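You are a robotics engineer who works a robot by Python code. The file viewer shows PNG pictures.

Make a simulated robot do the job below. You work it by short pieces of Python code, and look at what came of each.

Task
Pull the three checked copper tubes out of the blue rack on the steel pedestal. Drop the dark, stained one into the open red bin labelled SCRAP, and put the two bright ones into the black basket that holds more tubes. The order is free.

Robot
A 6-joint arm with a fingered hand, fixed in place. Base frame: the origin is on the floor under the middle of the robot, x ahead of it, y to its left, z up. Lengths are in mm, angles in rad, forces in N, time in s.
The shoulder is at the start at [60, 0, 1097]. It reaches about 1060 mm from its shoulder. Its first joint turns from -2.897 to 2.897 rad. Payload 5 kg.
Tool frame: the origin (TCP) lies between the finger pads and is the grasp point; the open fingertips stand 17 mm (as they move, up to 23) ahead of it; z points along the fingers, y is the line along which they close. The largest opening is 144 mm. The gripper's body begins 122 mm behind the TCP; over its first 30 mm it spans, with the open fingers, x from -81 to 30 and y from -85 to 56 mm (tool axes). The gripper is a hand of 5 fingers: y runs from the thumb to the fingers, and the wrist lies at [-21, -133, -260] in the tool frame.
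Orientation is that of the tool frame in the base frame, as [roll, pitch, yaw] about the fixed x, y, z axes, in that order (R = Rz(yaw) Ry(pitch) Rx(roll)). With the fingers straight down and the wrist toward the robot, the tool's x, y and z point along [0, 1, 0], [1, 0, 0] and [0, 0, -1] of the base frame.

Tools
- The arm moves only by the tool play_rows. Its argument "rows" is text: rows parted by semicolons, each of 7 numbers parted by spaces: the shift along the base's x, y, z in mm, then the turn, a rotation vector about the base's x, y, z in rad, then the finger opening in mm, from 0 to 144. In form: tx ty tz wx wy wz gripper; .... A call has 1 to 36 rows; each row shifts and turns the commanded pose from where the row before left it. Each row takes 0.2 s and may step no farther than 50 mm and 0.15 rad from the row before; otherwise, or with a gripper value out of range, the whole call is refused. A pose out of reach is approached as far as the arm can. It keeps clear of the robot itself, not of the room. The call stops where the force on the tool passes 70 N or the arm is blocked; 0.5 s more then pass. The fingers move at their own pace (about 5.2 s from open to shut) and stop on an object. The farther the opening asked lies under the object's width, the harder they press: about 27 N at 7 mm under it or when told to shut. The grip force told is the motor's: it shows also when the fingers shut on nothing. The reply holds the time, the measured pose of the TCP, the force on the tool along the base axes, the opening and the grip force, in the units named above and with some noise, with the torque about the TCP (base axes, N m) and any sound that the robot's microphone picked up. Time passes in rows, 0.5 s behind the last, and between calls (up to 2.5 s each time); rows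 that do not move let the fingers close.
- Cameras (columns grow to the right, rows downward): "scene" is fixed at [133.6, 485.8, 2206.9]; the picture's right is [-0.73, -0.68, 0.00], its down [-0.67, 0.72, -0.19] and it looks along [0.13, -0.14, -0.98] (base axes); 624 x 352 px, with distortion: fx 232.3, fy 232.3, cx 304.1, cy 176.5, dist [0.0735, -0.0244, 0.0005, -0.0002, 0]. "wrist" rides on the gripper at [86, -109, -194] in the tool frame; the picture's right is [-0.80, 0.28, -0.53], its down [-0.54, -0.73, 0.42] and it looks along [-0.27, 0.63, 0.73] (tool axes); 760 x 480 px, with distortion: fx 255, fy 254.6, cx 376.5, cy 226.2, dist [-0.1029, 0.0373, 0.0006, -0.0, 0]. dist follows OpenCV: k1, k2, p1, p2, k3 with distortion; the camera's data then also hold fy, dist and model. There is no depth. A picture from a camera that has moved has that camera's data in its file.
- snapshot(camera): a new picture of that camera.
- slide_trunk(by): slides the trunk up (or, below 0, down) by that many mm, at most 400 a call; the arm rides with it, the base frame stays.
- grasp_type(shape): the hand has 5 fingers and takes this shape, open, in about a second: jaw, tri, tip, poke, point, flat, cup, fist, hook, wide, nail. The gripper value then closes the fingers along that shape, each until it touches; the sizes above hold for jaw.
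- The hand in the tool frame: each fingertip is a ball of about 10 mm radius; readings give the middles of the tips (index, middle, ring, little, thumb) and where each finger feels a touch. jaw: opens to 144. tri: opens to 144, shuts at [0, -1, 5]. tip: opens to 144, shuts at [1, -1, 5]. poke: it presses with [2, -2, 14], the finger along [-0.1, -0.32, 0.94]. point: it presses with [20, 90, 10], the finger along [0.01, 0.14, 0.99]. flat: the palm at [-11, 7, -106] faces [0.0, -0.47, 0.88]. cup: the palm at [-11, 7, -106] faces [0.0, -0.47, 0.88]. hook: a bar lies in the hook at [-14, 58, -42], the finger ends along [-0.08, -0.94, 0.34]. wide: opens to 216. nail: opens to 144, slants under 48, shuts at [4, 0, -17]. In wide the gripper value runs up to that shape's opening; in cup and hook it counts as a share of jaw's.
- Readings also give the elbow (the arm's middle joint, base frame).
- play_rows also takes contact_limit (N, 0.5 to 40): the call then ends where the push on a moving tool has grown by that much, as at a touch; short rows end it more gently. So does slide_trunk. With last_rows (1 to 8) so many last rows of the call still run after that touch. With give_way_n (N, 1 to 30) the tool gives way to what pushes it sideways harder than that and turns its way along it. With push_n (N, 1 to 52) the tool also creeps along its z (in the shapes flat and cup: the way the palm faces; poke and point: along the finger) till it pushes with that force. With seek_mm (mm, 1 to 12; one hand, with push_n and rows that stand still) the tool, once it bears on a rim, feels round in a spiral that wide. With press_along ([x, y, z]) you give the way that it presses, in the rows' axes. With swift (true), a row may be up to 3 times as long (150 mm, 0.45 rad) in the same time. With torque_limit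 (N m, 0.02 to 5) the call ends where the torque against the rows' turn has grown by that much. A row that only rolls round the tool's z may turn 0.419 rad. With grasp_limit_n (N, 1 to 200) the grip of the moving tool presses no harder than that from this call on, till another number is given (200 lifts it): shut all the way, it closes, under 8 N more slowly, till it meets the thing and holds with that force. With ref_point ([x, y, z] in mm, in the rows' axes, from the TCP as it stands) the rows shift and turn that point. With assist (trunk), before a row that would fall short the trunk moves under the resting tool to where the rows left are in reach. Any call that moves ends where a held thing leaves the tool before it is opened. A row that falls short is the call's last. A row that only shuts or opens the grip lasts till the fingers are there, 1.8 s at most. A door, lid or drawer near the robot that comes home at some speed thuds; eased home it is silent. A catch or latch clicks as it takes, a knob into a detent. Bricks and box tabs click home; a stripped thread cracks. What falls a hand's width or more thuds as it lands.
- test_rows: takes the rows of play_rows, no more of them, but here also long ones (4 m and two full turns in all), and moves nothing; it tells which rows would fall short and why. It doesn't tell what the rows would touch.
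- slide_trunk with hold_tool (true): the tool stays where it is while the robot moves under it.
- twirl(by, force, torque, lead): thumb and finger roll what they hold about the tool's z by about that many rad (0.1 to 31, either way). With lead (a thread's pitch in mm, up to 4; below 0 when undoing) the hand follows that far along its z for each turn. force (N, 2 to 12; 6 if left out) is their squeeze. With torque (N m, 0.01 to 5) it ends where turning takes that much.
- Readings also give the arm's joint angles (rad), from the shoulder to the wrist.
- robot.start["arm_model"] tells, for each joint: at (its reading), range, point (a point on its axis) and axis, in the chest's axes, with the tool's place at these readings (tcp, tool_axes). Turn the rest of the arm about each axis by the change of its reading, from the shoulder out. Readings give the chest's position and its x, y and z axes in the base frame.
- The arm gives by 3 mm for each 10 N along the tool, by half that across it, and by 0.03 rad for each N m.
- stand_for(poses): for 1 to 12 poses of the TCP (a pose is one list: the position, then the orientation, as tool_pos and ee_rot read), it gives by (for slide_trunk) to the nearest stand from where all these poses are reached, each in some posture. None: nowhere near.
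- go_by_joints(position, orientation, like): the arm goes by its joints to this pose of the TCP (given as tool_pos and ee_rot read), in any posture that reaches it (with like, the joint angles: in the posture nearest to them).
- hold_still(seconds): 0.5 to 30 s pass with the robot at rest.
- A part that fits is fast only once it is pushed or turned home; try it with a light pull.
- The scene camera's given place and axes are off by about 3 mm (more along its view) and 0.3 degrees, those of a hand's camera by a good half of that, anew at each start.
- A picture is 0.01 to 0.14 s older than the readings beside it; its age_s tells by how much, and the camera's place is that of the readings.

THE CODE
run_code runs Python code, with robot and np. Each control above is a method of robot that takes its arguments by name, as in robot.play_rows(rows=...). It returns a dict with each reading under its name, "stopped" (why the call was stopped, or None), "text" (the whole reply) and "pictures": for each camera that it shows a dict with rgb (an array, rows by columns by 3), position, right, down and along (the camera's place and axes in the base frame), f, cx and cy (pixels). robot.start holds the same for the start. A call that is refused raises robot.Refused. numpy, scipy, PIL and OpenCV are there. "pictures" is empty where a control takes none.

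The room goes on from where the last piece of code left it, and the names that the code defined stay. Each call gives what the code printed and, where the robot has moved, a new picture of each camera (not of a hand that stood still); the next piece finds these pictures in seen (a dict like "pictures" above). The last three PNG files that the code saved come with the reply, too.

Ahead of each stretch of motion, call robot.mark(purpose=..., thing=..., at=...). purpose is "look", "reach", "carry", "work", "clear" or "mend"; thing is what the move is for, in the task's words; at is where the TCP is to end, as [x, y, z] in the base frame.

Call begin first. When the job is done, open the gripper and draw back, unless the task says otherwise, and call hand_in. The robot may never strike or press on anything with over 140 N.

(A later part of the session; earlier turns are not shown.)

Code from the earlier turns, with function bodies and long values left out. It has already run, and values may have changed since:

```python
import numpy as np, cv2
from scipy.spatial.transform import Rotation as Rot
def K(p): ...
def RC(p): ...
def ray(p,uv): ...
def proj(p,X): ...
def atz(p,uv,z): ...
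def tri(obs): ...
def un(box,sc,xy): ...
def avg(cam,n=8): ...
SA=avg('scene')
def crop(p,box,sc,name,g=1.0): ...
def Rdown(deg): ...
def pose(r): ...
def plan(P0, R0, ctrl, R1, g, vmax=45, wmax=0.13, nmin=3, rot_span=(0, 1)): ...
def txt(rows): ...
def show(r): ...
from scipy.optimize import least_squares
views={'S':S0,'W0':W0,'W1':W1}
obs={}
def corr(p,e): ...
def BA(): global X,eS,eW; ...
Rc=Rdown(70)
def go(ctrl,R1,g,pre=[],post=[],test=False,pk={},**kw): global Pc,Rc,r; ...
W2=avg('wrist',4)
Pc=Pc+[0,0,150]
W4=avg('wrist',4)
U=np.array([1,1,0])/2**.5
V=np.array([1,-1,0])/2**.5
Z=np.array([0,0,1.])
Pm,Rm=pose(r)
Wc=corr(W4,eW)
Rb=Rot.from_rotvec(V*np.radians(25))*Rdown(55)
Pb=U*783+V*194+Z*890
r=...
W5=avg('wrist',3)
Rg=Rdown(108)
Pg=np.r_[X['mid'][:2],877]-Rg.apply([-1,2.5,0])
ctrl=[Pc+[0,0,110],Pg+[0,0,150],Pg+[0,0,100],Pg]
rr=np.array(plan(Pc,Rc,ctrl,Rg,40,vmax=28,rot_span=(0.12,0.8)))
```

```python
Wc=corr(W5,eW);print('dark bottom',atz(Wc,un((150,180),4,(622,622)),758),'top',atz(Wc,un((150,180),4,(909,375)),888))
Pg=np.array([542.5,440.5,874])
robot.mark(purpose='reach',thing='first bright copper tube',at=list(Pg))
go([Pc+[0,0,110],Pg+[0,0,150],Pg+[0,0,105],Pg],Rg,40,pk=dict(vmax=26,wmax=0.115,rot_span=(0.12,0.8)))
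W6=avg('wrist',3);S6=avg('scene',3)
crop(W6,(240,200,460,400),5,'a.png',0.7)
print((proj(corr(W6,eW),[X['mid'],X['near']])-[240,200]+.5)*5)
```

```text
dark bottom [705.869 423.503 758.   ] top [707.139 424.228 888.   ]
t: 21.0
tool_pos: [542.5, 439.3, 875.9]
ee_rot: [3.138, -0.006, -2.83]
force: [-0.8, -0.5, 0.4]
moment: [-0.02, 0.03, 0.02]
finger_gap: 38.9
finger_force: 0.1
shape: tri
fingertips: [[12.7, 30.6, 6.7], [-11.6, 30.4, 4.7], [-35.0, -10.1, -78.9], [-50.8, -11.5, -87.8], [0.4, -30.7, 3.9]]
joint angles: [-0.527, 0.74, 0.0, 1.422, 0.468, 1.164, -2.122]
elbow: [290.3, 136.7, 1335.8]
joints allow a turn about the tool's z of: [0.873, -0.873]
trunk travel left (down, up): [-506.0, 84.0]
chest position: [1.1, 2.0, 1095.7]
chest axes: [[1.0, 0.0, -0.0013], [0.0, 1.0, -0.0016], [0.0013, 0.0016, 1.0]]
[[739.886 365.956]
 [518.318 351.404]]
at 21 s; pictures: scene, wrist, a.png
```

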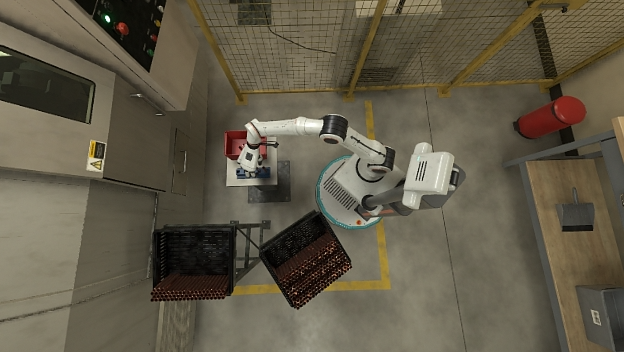

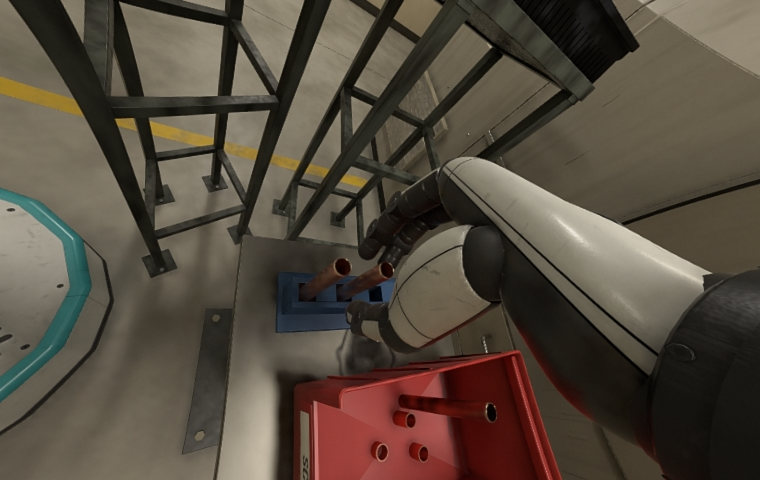

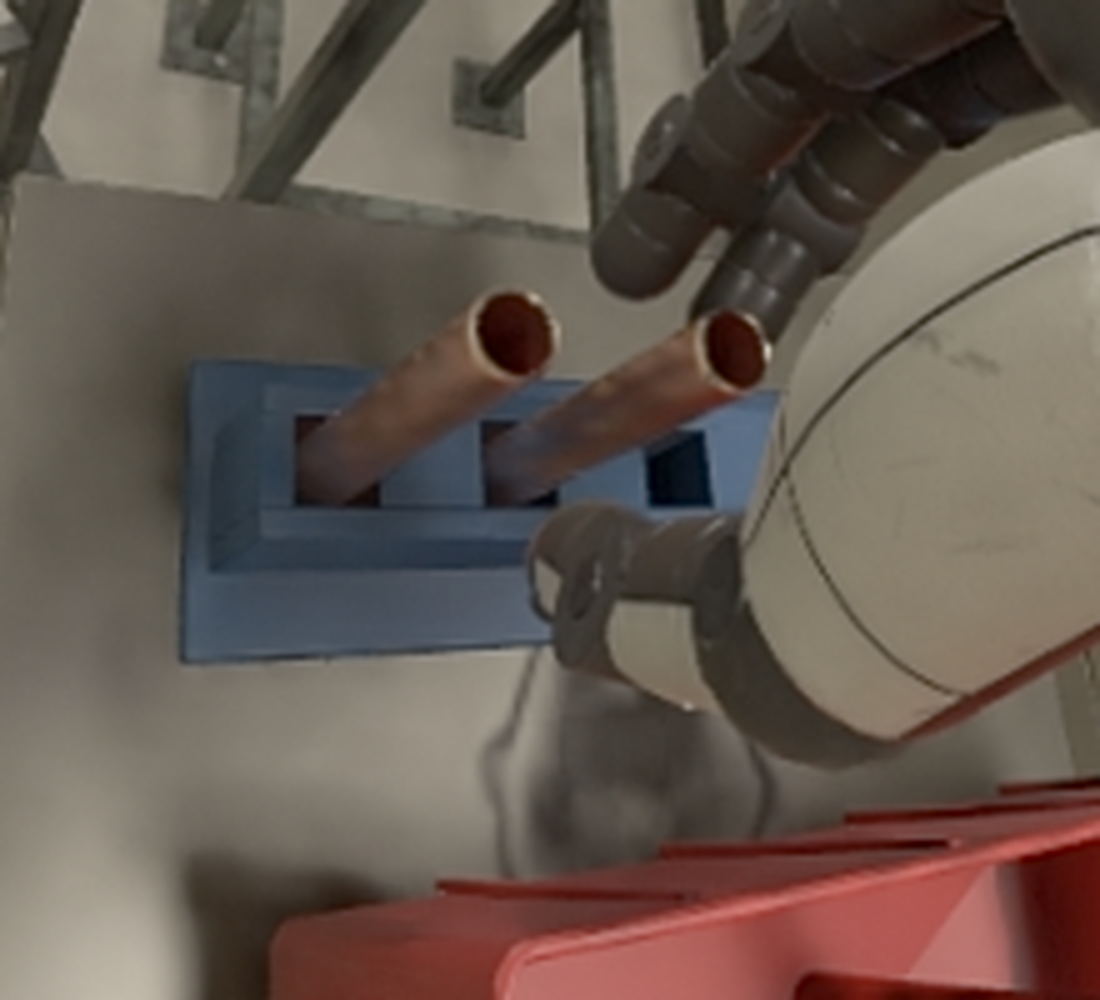

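```python
views['W6']=W6
obs['mid']['W6']=un((240,200),5,(733,350));obs['near']['W6']=un((240,200),5,(514,335));obs['hole3']['W6']=un((240,200),5,(677,468))
obs['plate_nl']['W6']=un((240,200),5,(193,359));obs['ped_nl']['W6']=un((240,200),5,(18,175))
BA()
Sc=corr(SA,eS);Wc=corr(W6,eW)
print('far basket rim corner',*tri([(Sc,un((140,205),8,(108,205))),(Wc,(639,45))]))
print('tray corner',*tri([(Sc,un((140,205),8,(195,160))),(Wc,(594,88)),(corr(W4,eW),(372,22))]))
crop(W6,(420,0,680,160),5,'a.png',0.5)
print('feet',[atz(Wc,a,5).round() for a in [(159,263),(240,234),(215,183),(160,194)]])
for z in (1100,1150,1200,1250):
    print(z,[atz(Sc,un((245,200),9,c),z).round()[:2] for c in [(128,478),(680,105),(955,560),(425,965),(318,720),(800,372),(275,612),(730,290)]])
```

```text
[ 1.822 -1.016  0.652  0.003  0.007  0.004] [-1.922  2.101  0.432 -0.003  0.     0.001] 35.37366647154207
far [630.5 529.9 894.7] [1.2 1.1 2.1]
mid [541.3 440.9 894.2] [0.7 0.6 1.2]
near [511.8 411.9 893.1] [0.6 0.5 1.1]
ped_nl [411.  422.3 756.3] [0.9 1.2 3.9]
ped_nr [634.6 198.6 755.3] [3.  1.3 8.3]
ped_fl [636.1 646.1 756.7] [1.1 1.7 2.5]
hole2 [600.8 500.3 807.9] [0.8 0.9 1.6]
hole3 [571.3 470.3 809.2] [0.7 0.7 2.1]
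bin_fl [732.3 509.2 886. ] [1.6 1.2 2.7]
bin_fr [834.3 406.  886.6] [2.2 1.3 3.5]
bin_nr [669.5 246.5 890.9] [3.  1.5 6.4]
bin_nl [573.3 351.  877.3] [2.4 2.7 7.4]
plate_nl [473.5 421.4 763.4] [0.7 0.6 2. ]
plate_fl [620.8 568.6 763.1] [1.2 1.4 3.7]
plate_nr [521.3 373.  765.3] [0.8 0.6 2.5]
ring1 [701.6 398.5 788.7] [1.1 0.7 1.6]
ring3 [694.3 357.8 774.6] [1.3 0.7 1.7]
ring2 [740.5 384.3 781.7] [1.2 0.7 1.8]
bolt1 [399.5 722.8   3.3] [ 2.   3.8 17.2]
bolt2 [612.6 923.5  -1.9] [ 2.7  6.8 19. ]
far basket rim corner [ 589.405  948.357 1136.37 ] [0.738 0.738]
tray corner [ 600.97   928.74  1069.524] [1.425 1.116 1.05 ]
feet [array([128., 416.,   5.]), array([197., 695.,   5.]), array([-52., 763.,   5.]), array([-105.,  569.,    5.])]
1100 [array([187., 717.]), array([106., 392.]), array([-143.,  464.]), array([-74., 774.]), array([ 39., 732.]), array([-28., 449.]), array([ 89., 712.]), array([ 25., 444.])]
1150 [array([184., 706.]), array([108., 396.]), array([-130.,  465.]), array([-64., 761.]), array([ 43., 721.]), array([-20., 451.]), array([ 91., 701.]), array([ 30., 445.])]
1200 [array([182., 696.]), array([109., 400.]), array([-118.,  466.]), array([-55., 748.]), array([ 47., 710.]), array([-13., 453.]), array([ 93., 691.]), array([ 35., 447.])]
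1250 [array([179., 685.]), array([110., 404.]), array([-105.,  467.]), array([-46., 735.]), array([ 51., 699.]), array([ -6., 454.]), array([ 95., 681.]), array([ 40., 449.])]
at 21 s; pictures: a.png
```

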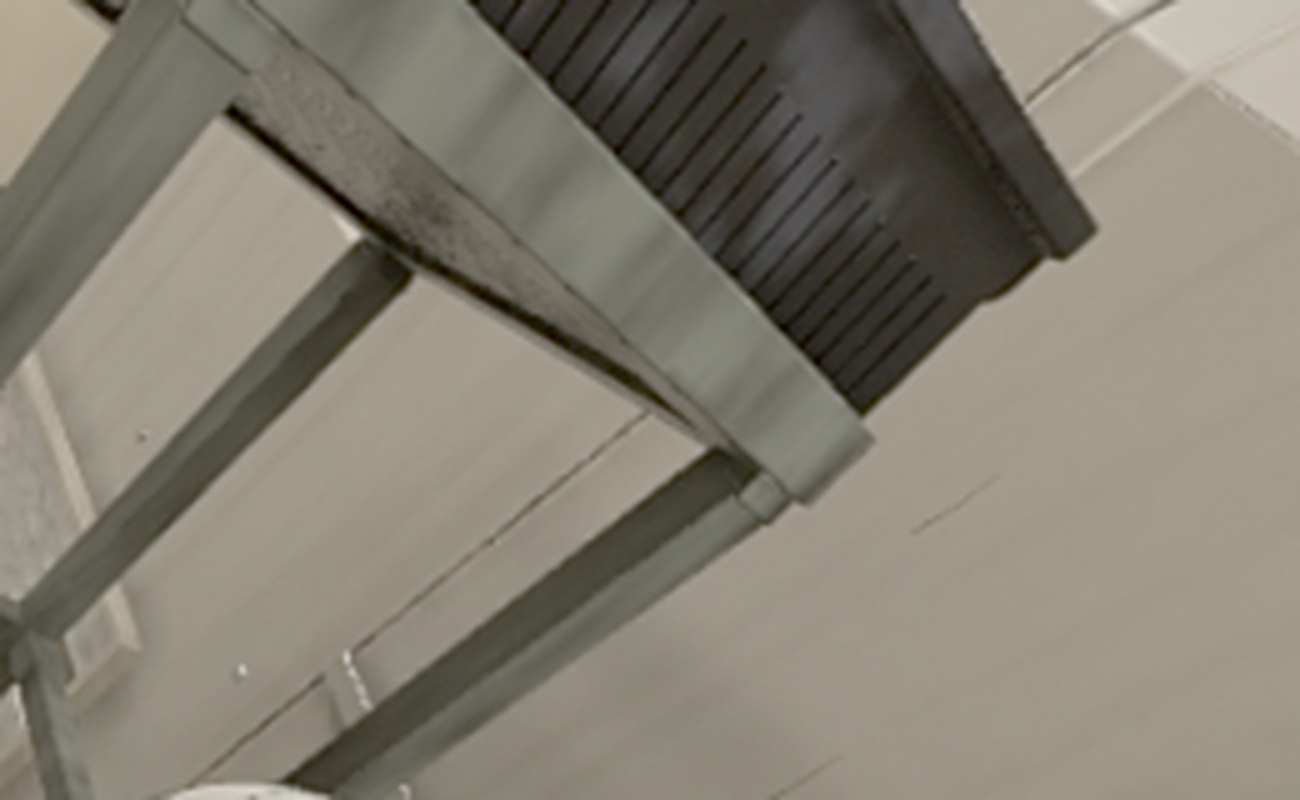

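```python
lift=[[0,0,d,0,0,0,0] for d in (4,9,14,18,22)]
def carry_rows(P0,R0,ctrl,R1,v0=26,vmax=40):
    from math import comb
    C=np.array([P0]+list(ctrl),float);m=len(C)-1;u=np.linspace(0,1,400)
    B=sum(comb(m,i)*(u**i*(1-u)**(m-i))[:,None]*C[i] for i in range(m+1))
    L=np.r_[0,np.cumsum(np.linalg.norm(np.diff(B,axis=0),axis=1))]
    for n in range(3,60):
        i=np.arange(n);v=np.minimum(np.minimum(v0+4*i,vmax),3+4.5*(n-1-i))
        if v.sum()>=L[-1]:break
    ss=np.r_[0,np.cumsum(v)]/v.sum()
    P=np.array([np.interp(ss*L[-1],L,B[:,k]) for k in range(3)]).T;w=(R1*R0.inv()).as_rotvec();q=ss*ss*(3-2*ss)
    return [list(a)+list(b*w)+[0] for a,b in zip(np.diff(P,axis=0),np.diff(q))]
Ph=np.array([200,545,1300.]);Rh=Rdown(100)
Pc=Pc+[-0.8,0,-1.5]
rows=lift+carry_rows(Pc+[0,0,67],Rc,[Pc+[0,0,280],(400,490,1320),Ph],Rh)
t=robot.test_rows(rows=txt(rows))['text'];print(len(rows),t)
r=robot.play_rows(rows='-0.8 0 -1.5 0 0 0 30; 0 0 0 0 0 0 0; 0 0 0 0 0 0 0',grasp_limit_n=16);show(r)
if t.startswith('every') and r['finger_gap']>3 and r['finger_force']>8:
    robot.mark(purpose='carry',thing='first bright copper tube',at=[100,560,1160])
    r=robot.play_rows(rows=txt(rows));show(r)
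    Pc,Rc=(Ph,Rh) if not r['stopped'] else pose(r)
    W7=avg('wrist',5);S7=avg('scene',3)
    crop(W7,(0,60,480,460),3,'a.png',0.55)
```

```text
25 every row is in reach
fingertips at the last pose, as now bent (base frame): [[183.0, 571.0, 1296.0], [208.0, 576.0, 1297.0], [238.0, 540.0, 1381.0], [254.0, 542.0, 1390.0], [207.0, 513.0, 1298.0]]
t: 23.3
tool_pos: [542.5, 439.6, 873.6]
ee_rot: [3.138, -0.004, -2.829]
force: [-0.5, 0.6, -0.7]
mean force: [-0.08, 0.48, 0.12]
moment: [0.03, 0.0, 0.0]
finger_gap: 3.9
finger_force: 15.2
shape: tri
fingertips: [[13.0, 7.0, 4.8], [-12.0, 14.1, 5.5], [-34.9, -10.1, -88.0], [-51.3, -9.5, -95.9], [1.3, -13.3, 4.4]]
touch: [[5.8, 4.0, 4.7], [-7.1, 7.7, 5.7], -, -, [-1.0, -5.8, 4.1]]
joint angles: [-0.527, 0.74, 0.0, 1.426, 0.473, 1.159, -2.126]
elbow: [290.3, 136.7, 1335.8]
joints allow a turn about the tool's z of: [0.873, -0.873]
trunk travel left (down, up): [-506.0, 84.0]
chest position: [1.1, 2.1, 1095.7]
chest axes: [[1.0, 0.0, -0.0013], [0.0, 1.0, -0.0016], [0.0013, 0.0016, 1.0]]
t: 29.2
tool_pos: [201.2, 543.8, 1300.4]
ee_rot: [3.136, -0.001, -2.97]
force: [-0.2, -0.5, 0.2]
moment: [-0.01, -0.01, 0.01]
finger_gap: 3.7
finger_force: 15.4
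shape: tri
fingertips: [[12.2, 6.6, 5.6], [-13.0, 12.9, 5.2], [-35.7, -5.9, -92.7], [-53.3, -7.7, -100.8], [0.4, -14.3, 3.3]]
touch: [[4.8, 4.4, 5.5], [-8.0, 7.2, 4.4], -, -, [-0.9, -6.2, 3.9]]
joint angles: [-1.148, 0.047, 0.0, 1.344, -0.038, 1.436, -1.04]
elbow: [82.5, 52.6, 1448.5]
joints allow a turn about the tool's z of: [2.094, -1.047]
trunk travel left (down, up): [-506.0, 84.0]
chest position: [0.4, 1.4, 1096.5]
chest axes: [[1.0, 0.0, 0.0], [0.0, 1.0, -0.0016], [0.0, 0.0016, 1.0]]
at 29 s; pictures: scene, wrist, a.png
```

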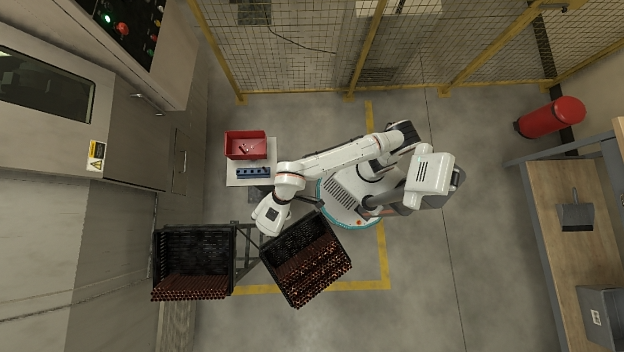

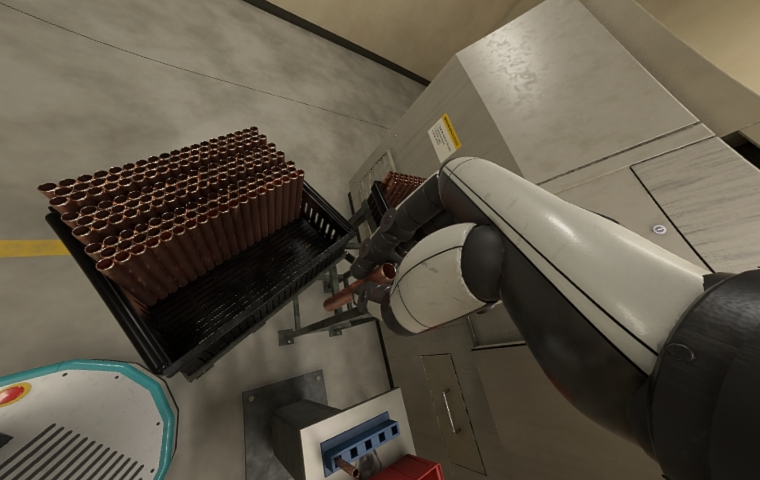

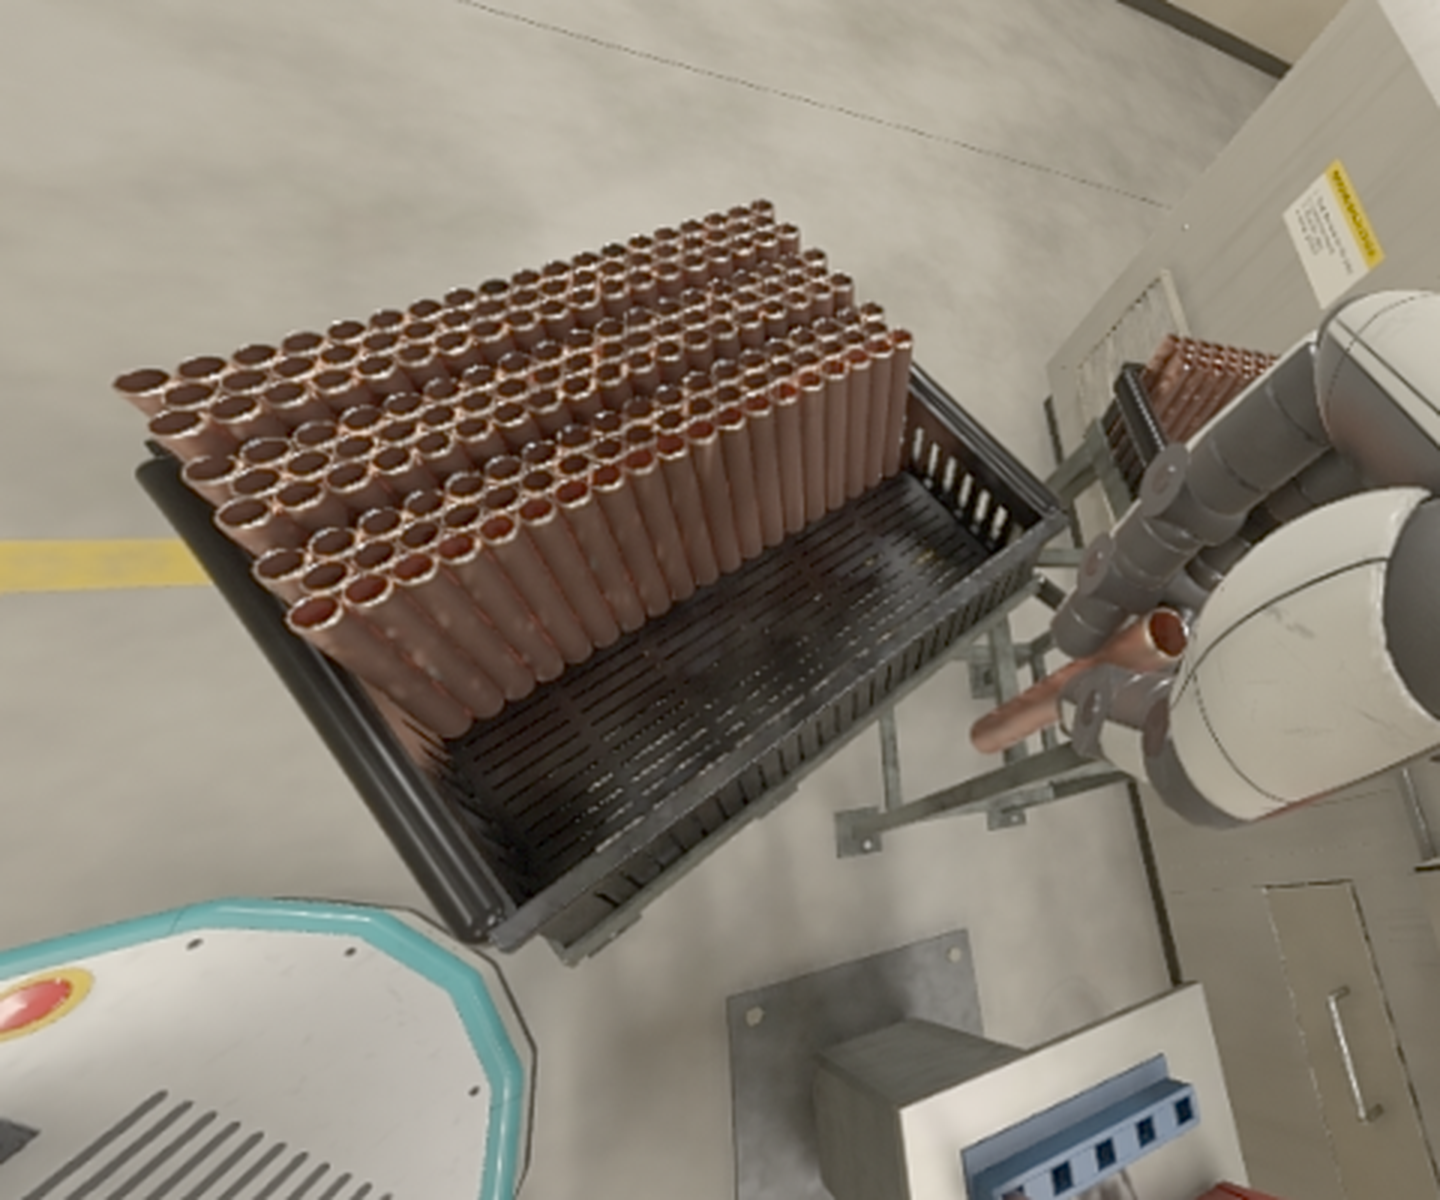

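```python
Wc=corr(W7,eW)
bp={'top_front_far':((318,720),(902,337)),'top_front_near':((800,372),(313,613)),'top_back_far':((477,971),(763,205)),'top_back_near':((952,600),(141,382)),
'bot_far':((283,615),(890,472)),'bot_near':((722,298),(452,728)),'rim_front_far':((130,478),(1066,513)),'rim_front_near':((680,105),(497,947)),'rim_back_near':((955,555),(140,468))}
A=np.array([np.cos(np.radians(76)),np.sin(np.radians(76)),0]);Bv=np.array([A[1],-A[0],0])
BX={}
for k,(a,b) in bp.items():
    x,e=tri([(Sc,un((245,200),9,a)),(Wc,un((0,60),3,b))]);BX[k]=x;print(k,x.round(),e,'a,b',round(x@A),round(x@Bv))
crop(S7,(200,110,310,215),8,'a.png',0.8)
crop(W7,(80,150,400,400),4,'b.png',0.5)
Pm,Rm=pose(r)
print(proj(Wc,[Pm+Rm.apply([-2,2,-21]),Pm+Rm.apply([-2,2,110])]),un((0,60),3,(1166,632)),un((0,60),3,(986,737)))
```

```text
top_front_far [  40.  726. 1128.] [0.583 0.583] a,b 714 -136
top_front_near [ -29.  447. 1095.] [2.49 2.49] a,b 427 -137
top_back_far [ -95.  762. 1092.] [0.267 0.267] a,b 716 -277
top_back_near [-163.  480. 1062.] [0.507 0.507] a,b 426 -275
bot_far [ 79. 731. 996.] [1.21 1.21] a,b 728 -100
bot_near [ 15. 446. 999.] [0.355 0.355] a,b 436 -93
rim_front_far [ 185.  711. 1123.] [0.074 0.074] a,b 735 7
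rim_front_near [ 105.  386. 1007.] [2.566 2.566] a,b 400 9
rim_back_near [-165.  460. 1004.] [0.06 0.06] a,b 407 -272
[[389.317 270.652]
 [329.596 300.826]] (388.3333333333333, 270.33333333333337) (328.3333333333333, 305.33333333333337)
at 29 s; pictures: a.png, b.png
```

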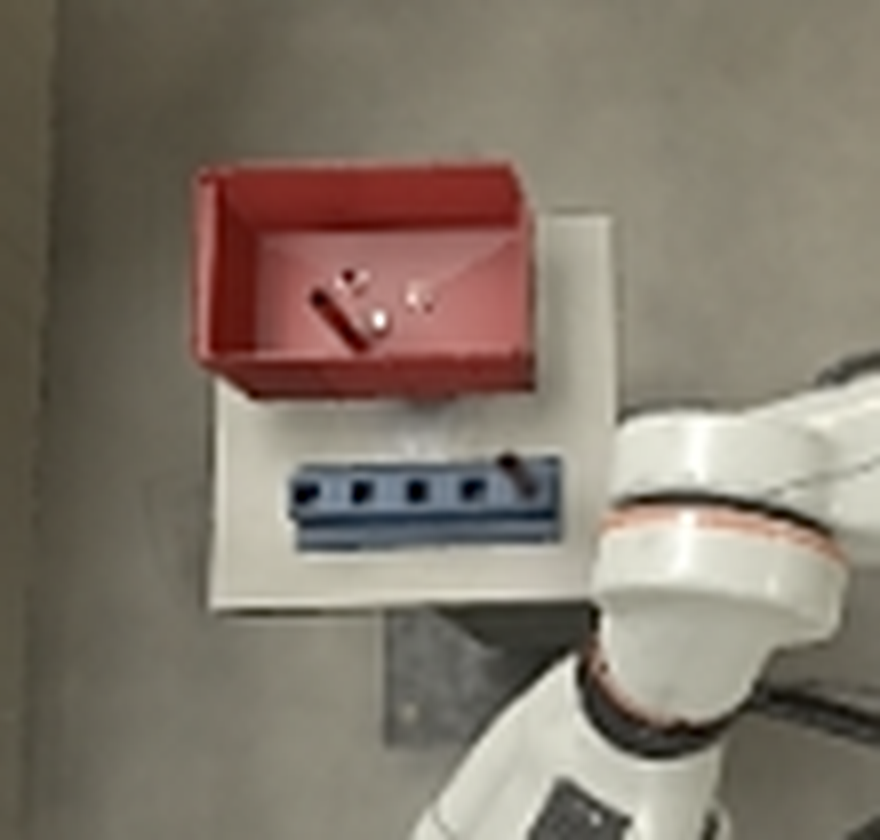

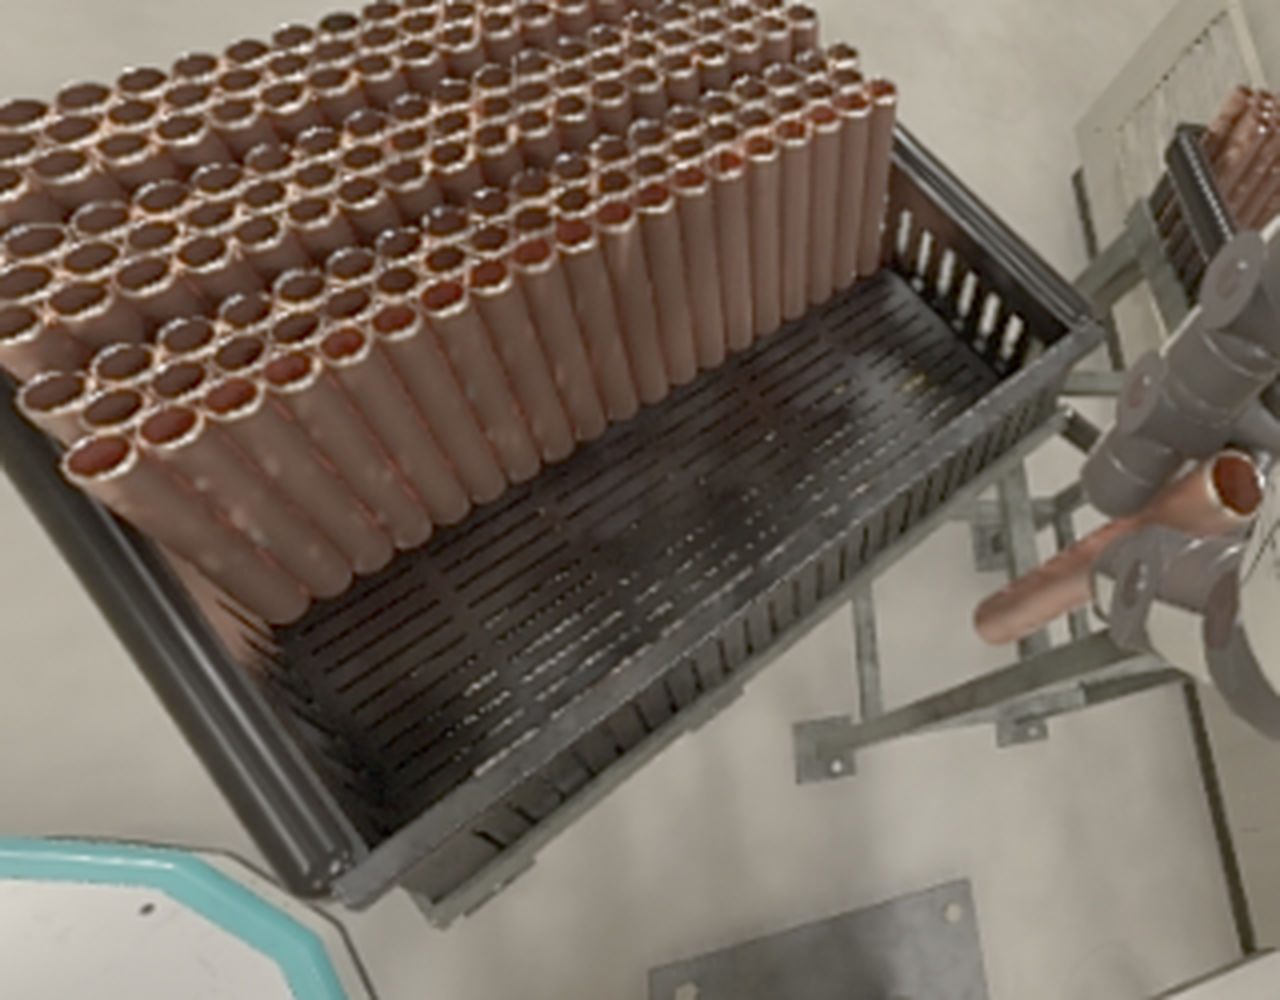

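```python
def level(k1,k2):
    def f(x):
        res=[]
        for k,P in((k1,[x[0],x[1],x[4]]),(k2,[x[2],x[3],x[4]])):
            res+=[proj(Sc,P)[0]-un((245,200),9,bp[k][0]),proj(Wc,P)[0]-un((0,60),3,bp[k][1])]
        return np.concatenate(res)
    o=least_squares(f,np.r_[BX[k1][:2],BX[k2][:2],1100]);x=o.x
    print(k1,'z',x[4].round(),'a',(x[:2]@A[:2]).round(),(x[2:4]@A[:2]).round(),'b',(x[:2]@Bv[:2]).round(),(x[2:4]@Bv[:2]).round(),np.abs(o.fun).max().round(1))
level('top_front_far','top_front_near');level('top_back_far','top_back_near');level('bot_far','bot_near');level('rim_front_far','rim_front_near')
for c in [(522,482),(557,463),(622,421),(681,385)]:
    for z in(995,1005):
        x=atz(Wc,un((80,150),4,c),z);print(c,z,round(x@A),round(x@Bv))
Rp=Rot.from_rotvec(-A*np.radians(8))*Rdown(82);print(Rp.apply([0,0,1])@Bv)
Pp=A*605+Bv*-87+Z*1135
go([A*600+Bv*-70+Z*1300,A*605+Bv*-87+Z*1270,Pp],Rp,0,test=True,pk=dict(vmax=28))
rr=np.array(plan(Pc,Rc,[A*600+Bv*-70+Z*1300,A*605+Bv*-87+Z*1270,Pp],Rp,0,vmax=28));q=Pc+np.cumsum(rr[:,:3],0);print(np.c_[q@A,q@Bv,q[:,2]].round())
```

```text
top_front_far z 1122.0 a 718.0 425.0 b -139.0 -126.0 2.0
top_back_far z 1082.0 a 721.0 427.0 b -282.0 -261.0 1.6
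bot_far z 997.0 a 728.0 436.0 b -101.0 -93.0 0.4
rim_front_far z 1122.0 a 735.0 411.0 b 7.0 14.0 1.3
(522, 482) 995 528 -92
(522, 482) 1005 526 -90
(557, 463) 995 544 -92
(557, 463) 1005 542 -89
(622, 421) 995 577 -94
(622, 421) 1005 574 -91
(681, 385) 995 609 -95
(681, 385) 1005 605 -93
0.13917310096006547
13 every row is in reach
fingertips at the last pose, as now bent (base frame): [[52.0, 615.0, 1128.0], [78.0, 618.0, 1132.0], [85.0, 599.0, 1232.0], [100.0, 595.0, 1243.0], [61.0, 593.0, 1132.0]]
[[ 578.   57. 1300.]
 [ 581.   42. 1300.]
 [ 585.   20. 1299.]
 [ 589.   -6. 1295.]
 [ 594.  -31. 1289.]
 [ 598.  -54. 1276.]
 [ 601.  -71. 1255.]
 [ 603.  -80. 1230.]
 [ 604.  -84. 1204.]
 [ 605.  -86. 1178.]
 [ 605.  -87. 1155.]
 [ 605.  -87. 1140.]
 [ 605.  -87. 1135.]]
at 29 s; pictures: scene, wrist
```

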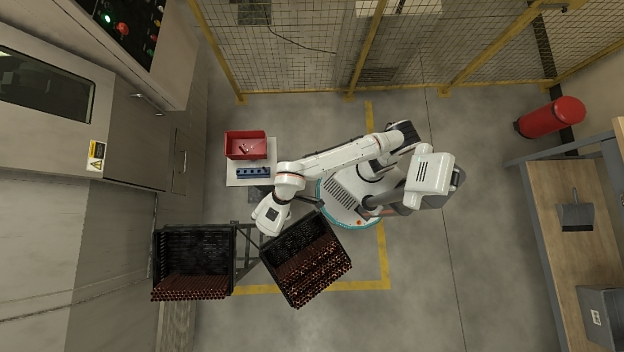

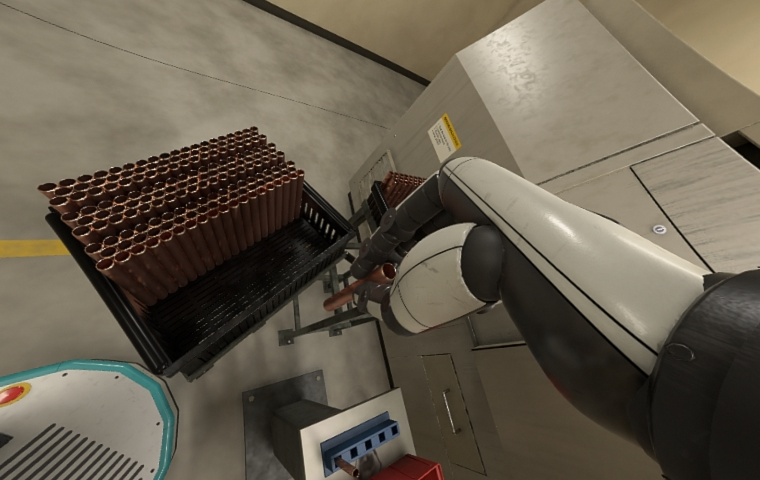

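```python
Pp=A*605+Bv*-90+Z*1135
robot.mark(purpose='carry',thing='first bright copper tube',at=list((Pp-Z*24).round()))
go([A*600+Bv*-70+Z*1300,A*605+Bv*-90+Z*1270,Pp],Rp,0,pk=dict(vmax=28))
W8=avg('wrist',4)
crop(W8,(140,130,460,430),4,'a.png',0.55)
```

```text
t: 32.4
tool_pos: [59.1, 607.8, 1135.4]
ee_rot: [-3.134, 0.134, 3.004]
force: [0.4, 0.3, -0.1]
moment: [0.04, -0.03, 0.01]
finger_gap: 3.0
finger_force: 16.0
shape: tri
fingertips: [[13.3, 6.8, 5.8], [-13.0, 13.4, 6.7], [-35.7, -5.9, -92.7], [-53.3, -7.7, -100.8], [0.4, -14.3, 3.3]]
touch: [[5.8, 3.5, 6.1], [-8.6, 8.4, 5.2], -, -, [-1.8, -4.6, 3.8]]
joint angles: [-1.637, 0.087, 0.0, 1.695, -0.565, 0.901, 0.089]
elbow: [55.2, 69.1, 1445.6]
joints allow a turn about the tool's z of: [0.698, -1.92]
trunk travel left (down, up): [-506.0, 84.0]
chest position: [-0.1, 1.6, 1096.5]
chest axes: [[1.0, 0.0, 0.0005], [0.0, 1.0, -0.0018], [-0.0005, 0.0018, 1.0]]
at 32 s; pictures: scene, wrist, a.png
```

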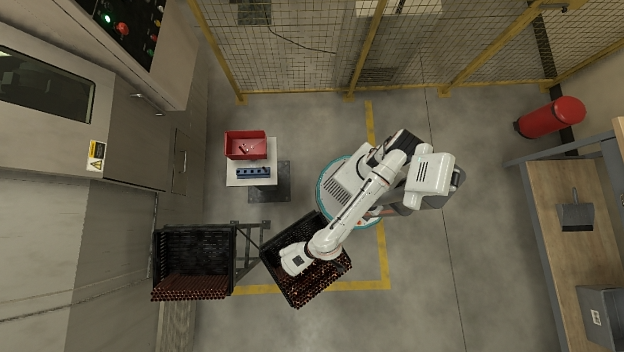

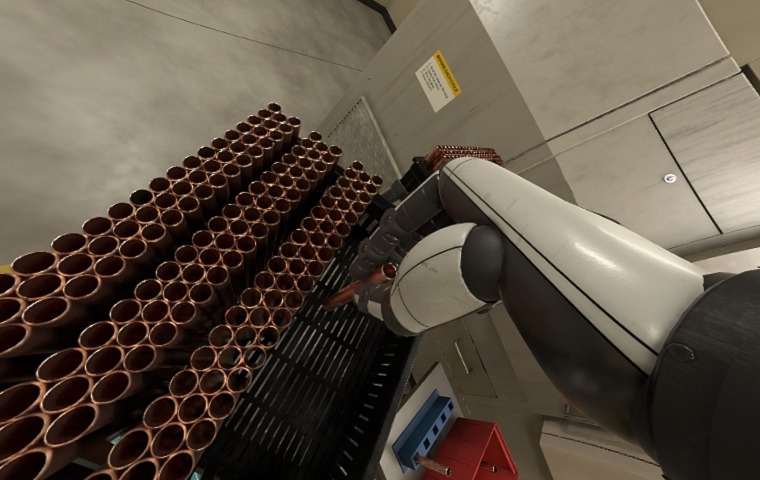

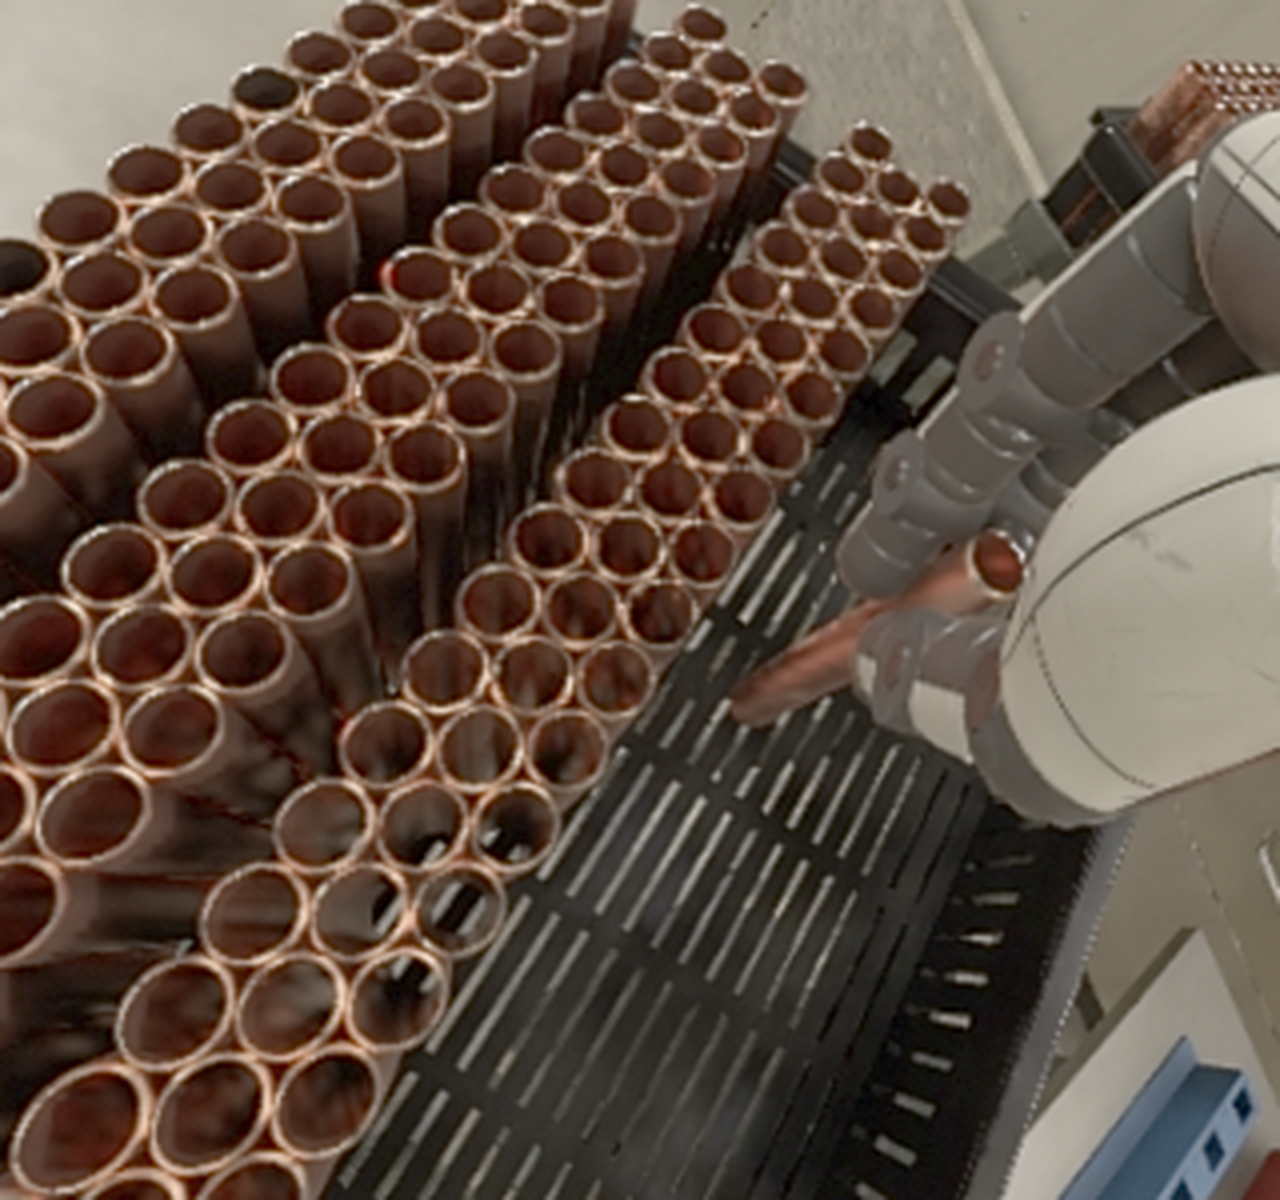

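```python
w8=[(948,198),(926,233),(898,270),(873,308),(843,351),(812,396),(779,444),(742,496),(704,551),(661,613),(615,678),(566,750),(513,827),(457,909),(393,1000),(325,1102)]
w7=[(883,91),(854,102),(823,116),(792,131),(762,147),(727,163),(692,179),(655,197),(617,214),(576,234),(534,255),(490,276),(443,297),(395,320),(344,346),(290,372)]
C7,C8=corr(W7,eW),corr(W8,eW)
for a,b in list(zip(w7,w8))[::3]:
    x,e=tri([(C7,un((80,150),4,a)),(C8,un((140,130),4,b))]);print(round(x@A),round(x@Bv),round(x[2]),e)
o,d=ray(C8,un((140,130),4,(457,909)));print('axis',d@A,d@Bv,d[2])
x=atz(C8,un((140,130),4,(750,705)),1027);print('held end',x@A,x@Bv)
x=atz(C8,un((140,130),4,(997,565)),1156);print('held top',x@A,x@Bv)
```

```text
715 -137 1126 [0.028 0.028]
665 -136 1123 [0.456 0.456]
618 -135 1118 [0.894 0.894]
569 -135 1114 [1.01 1.01]
520 -135 1110 [1.175 1.175]
472 -134 1105 [1.168 1.168]
axis 0.09163436533722538 0.25180959870481456 -0.9634288085216075
held end 598.608893866087 -72.15128039093007
held top 604.9163418974911 -90.33917326866066
at 32 s; pictures: none, as the robot has not moved
```

```python
rows=[list(Bv*-1-Z*5)+[0,0,0,0]]*4+[[0,0,-2.5,0,0,0,0]]*7
r=robot.play_rows(rows=txt(rows),contact_limit=2.5);show(r)
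Pc,_=pose(r)
W9=avg('wrist',3)
crop(W9,(240,190,440,370),5,'a.png',0.55)
```

```text
t: 34.8
tool_pos: [54.9, 608.8, 1108.7]
ee_rot: [-3.134, 0.134, 3.004]
force: [-0.6, 0.5, 0.3]
moment: [0.01, 0.0, -0.02]
finger_gap: 3.0
finger_force: 15.8
shape: tri
fingertips: [[12.5, 6.1, 6.2], [-13.0, 13.4, 6.7], [-35.7, -5.9, -92.7], [-53.3, -7.7, -100.8], [0.4, -14.3, 3.3]]
touch: [[5.8, 3.7, 6.1], [-8.3, 8.3, 4.7], -, -, [-0.6, -4.5, 4.7]]
joint angles: [-1.648, 0.101, 0.0, 1.744, -0.576, 0.834, 0.152]
elbow: [50.7, 76.3, 1445.5]
joints allow a turn about the tool's z of: [0.698, -2.094]
trunk travel left (down, up): [-506.0, 84.0]
chest position: [-0.5, 2.2, 1096.1]
chest axes: [[1.0, 0.0, 0.0005], [0.0, 1.0, -0.0018], [-0.0005, 0.0018, 1.0]]
stopped in row 9: the force on the tool changed by as much as was asked; the commanded pose now lies on the row's line, as far along as the tool got
at 35 s; pictures: scene, wrist, a.png
```

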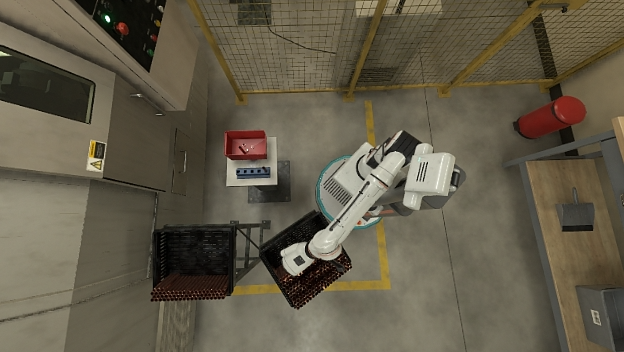

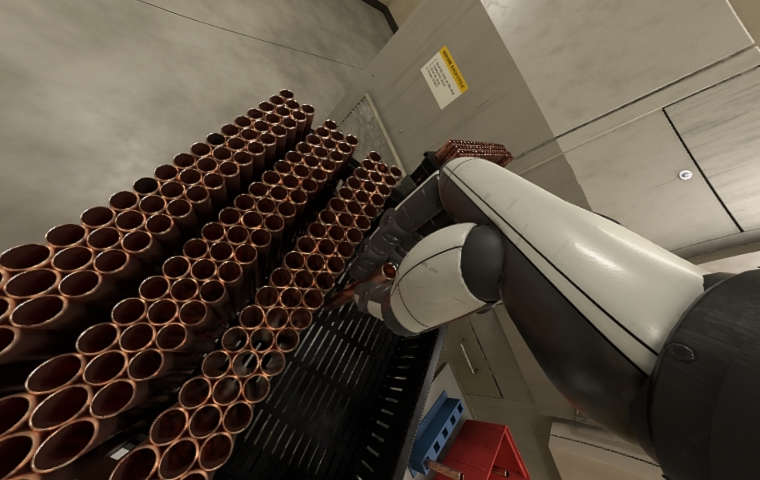

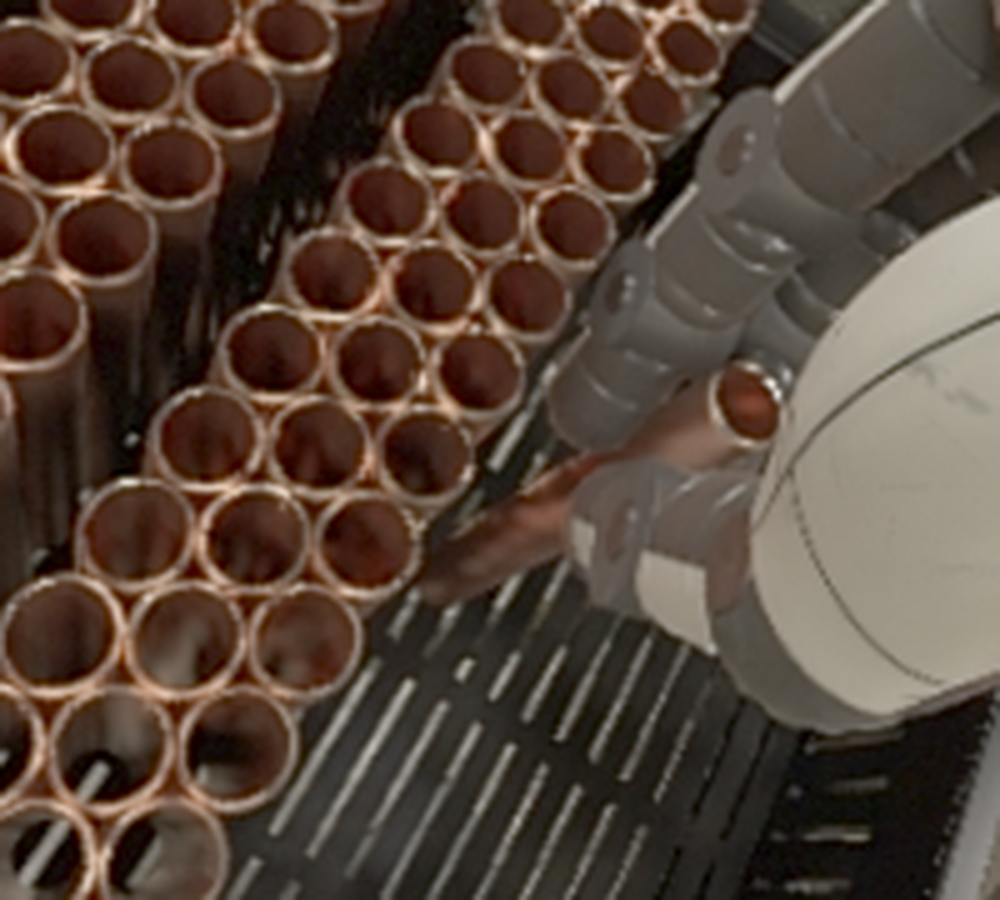

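```python
robot.mark(purpose='clear',thing='first bright copper tube',at=list(Pc.round()))
r=robot.play_rows(rows='0 0 0 0 0 0 40');show(r)
W10=avg('wrist',3)
crop(W10,(240,190,440,370),5,'a.png',0.55)
Rg2=Rdown(85);Pg2=np.array([512.5,412.5,873])-Rg2.apply([-1,2,0]);print(Pg2)
ctrl=[Pc+[10,0,170],(300,530,1330),Pg2+[0,0,400],Pg2+[0,0,200],Pg2]
go(ctrl,Rg2,40,test=True,pk=dict(vmax=45,rot_span=(0.1,0.8)))
rr=np.array(plan(Pc,Rc,ctrl,Rg2,40,vmax=45));q=Pc+np.cumsum(rr[:,:3],0);print(np.c_[q,q@Bv].round())
```

```text
t: 36.5
tool_pos: [55.3, 608.1, 1109.1]
ee_rot: [-3.134, 0.134, 3.004]
force: [-0.4, 0.5, 0.0]
mean force: [-0.11, 0.03, 0.2]
moment: [0.04, 0.01, -0.02]
finger_gap: 40.9
finger_force: 0.0
shape: tri
fingertips: [[11.7, 29.7, 6.0], [-13.0, 29.7, 5.8], [-35.6, -9.0, -79.7], [-51.9, -11.1, -88.7], [0.0, -29.9, 4.7]]
joint angles: [-1.646, 0.098, 0.0, 1.747, -0.576, 0.833, 0.152]
elbow: [53.1, 69.9, 1443.6]
joints allow a turn about the tool's z of: [0.698, -2.094]
trunk travel left (down, up): [-506.0, 84.0]
chest position: [-0.4, 2.3, 1096.1]
chest axes: [[1.0, 0.0, 0.0005], [0.0, 1.0, -0.0018], [-0.0005, 0.0018, 1.0]]
[511.329 410.595 873.   ]
25 every row is in reach
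fingertips at the last pose, as now bent (base frame): [[502.0, 441.0, 866.0], [527.0, 439.0, 866.0], [547.0, 398.0, 952.0], [563.0, 395.0, 961.0], [509.0, 380.0, 868.0]]
[[  55.  609. 1113.  -94.]
 [  57.  608. 1127.  -92.]
 [  63.  607. 1148.  -86.]
 [  75.  603. 1174.  -73.]
 [  96.  596. 1201.  -51.]
 [ 125.  585. 1225.  -20.]
 [ 160.  572. 1244.   17.]
 [ 199.  556. 1256.   58.]
 [ 238.  540. 1262.  101.]
 [ 278.  523. 1263.  143.]
 [ 317.  505. 1257.  186.]
 [ 355.  488. 1245.  226.]
 [ 391.  471. 1227.  265.]
 [ 423.  456. 1203.  300.]
 [ 450.  442. 1172.  330.]
 [ 472.  431. 1137.  354.]
 [ 488.  423. 1097.  371.]
 [ 499.  417. 1056.  383.]
 [ 506.  414. 1014.  391.]
 [ 509.  412.  975.  394.]
 [ 511.  411.  941.  396.]
 [ 511.  411.  912.  397.]
 [ 511.  411.  890.  397.]
 [ 511.  411.  877.  397.]
 [ 511.  411.  873.  397.]]
at 36 s; pictures: scene, wrist, a.png
```

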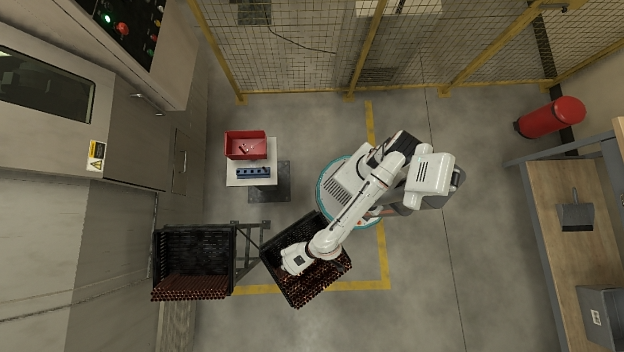

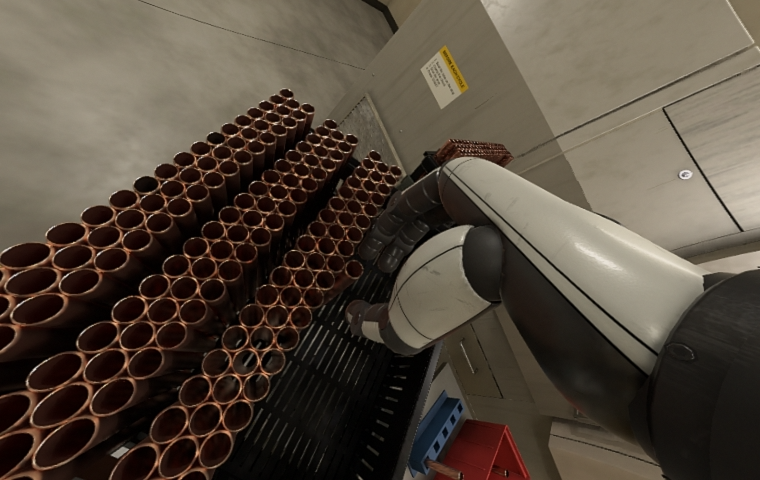

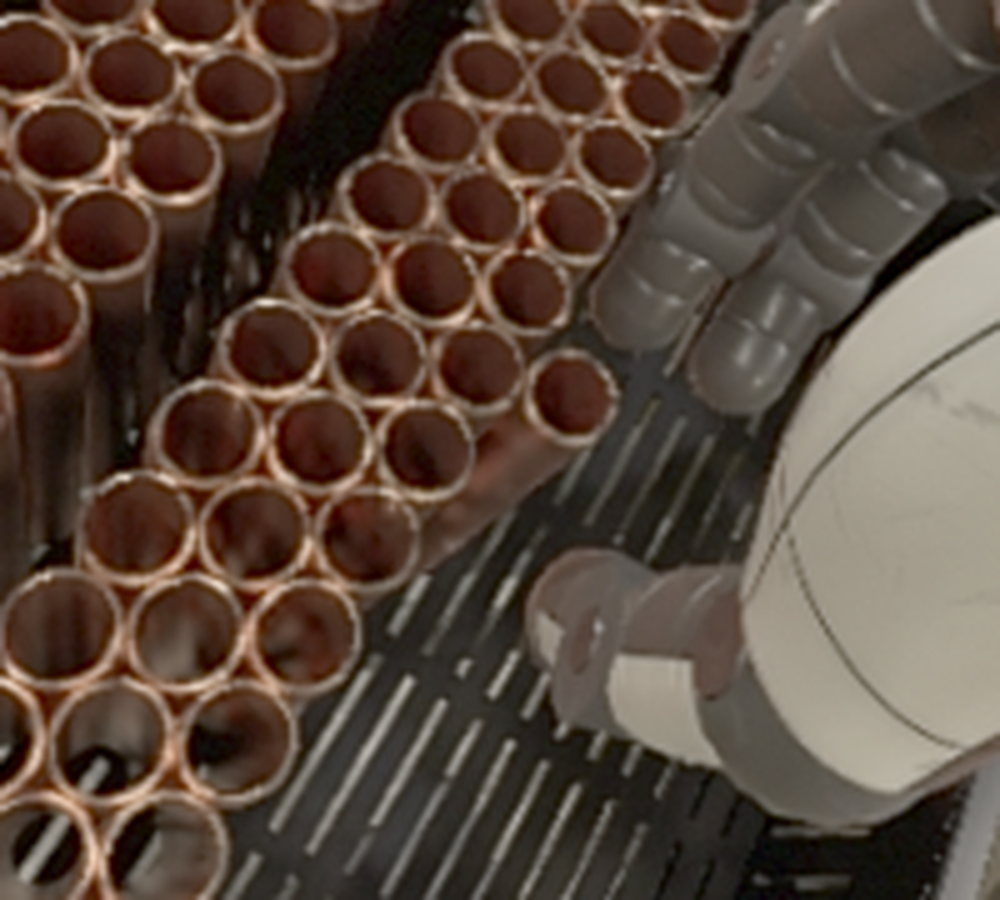

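```python
Pg2=np.array([511.6,411.0,873])
robot.mark(purpose='reach',thing='second bright copper tube',at=list(Pg2))
ctrl=[Pc+[10,0,160],(300,530,1290),Pg2+[0,0,340],Pg2+[0,0,190],Pg2]
go(ctrl,Rg2,40,pk=dict(vmax=43,rot_span=(0.1,0.8)))
W11=avg('wrist',3);S11=avg('scene',4)
crop(W11,(260,200,440,360),6,'a.png',0.7)
crop(S11,(245,200,365,320),8,'b.png',0.55)
```

```text
t: 42.4
tool_pos: [511.1, 412.1, 872.1]
ee_rot: [-3.141, -0.007, 3.053]
force: [0.5, -0.4, 0.2]
moment: [0.01, -0.03, 0.0]
finger_gap: 40.7
finger_force: 0.1
shape: tri
fingertips: [[11.7, 29.7, 6.0], [-13.0, 29.7, 5.8], [-35.7, -10.8, -79.6], [-51.1, -12.1, -87.8], [0.0, -29.9, 4.7]]
joint angles: [-0.538, 0.518, 0.0, 1.801, 0.764, 0.747, -1.878]
elbow: [239.9, 110.4, 1384.1]
joints allow a turn about the tool's z of: [0.524, -1.396]
trunk travel left (down, up): [-506.0, 84.0]
chest position: [0.7, 1.7, 1096.7]
chest axes: [[1.0, 0.0, -0.0009], [0.0, 1.0, -0.0014], [0.0009, 0.0014, 1.0]]
at 42 s; pictures: scene, wrist, a.png, b.png
```

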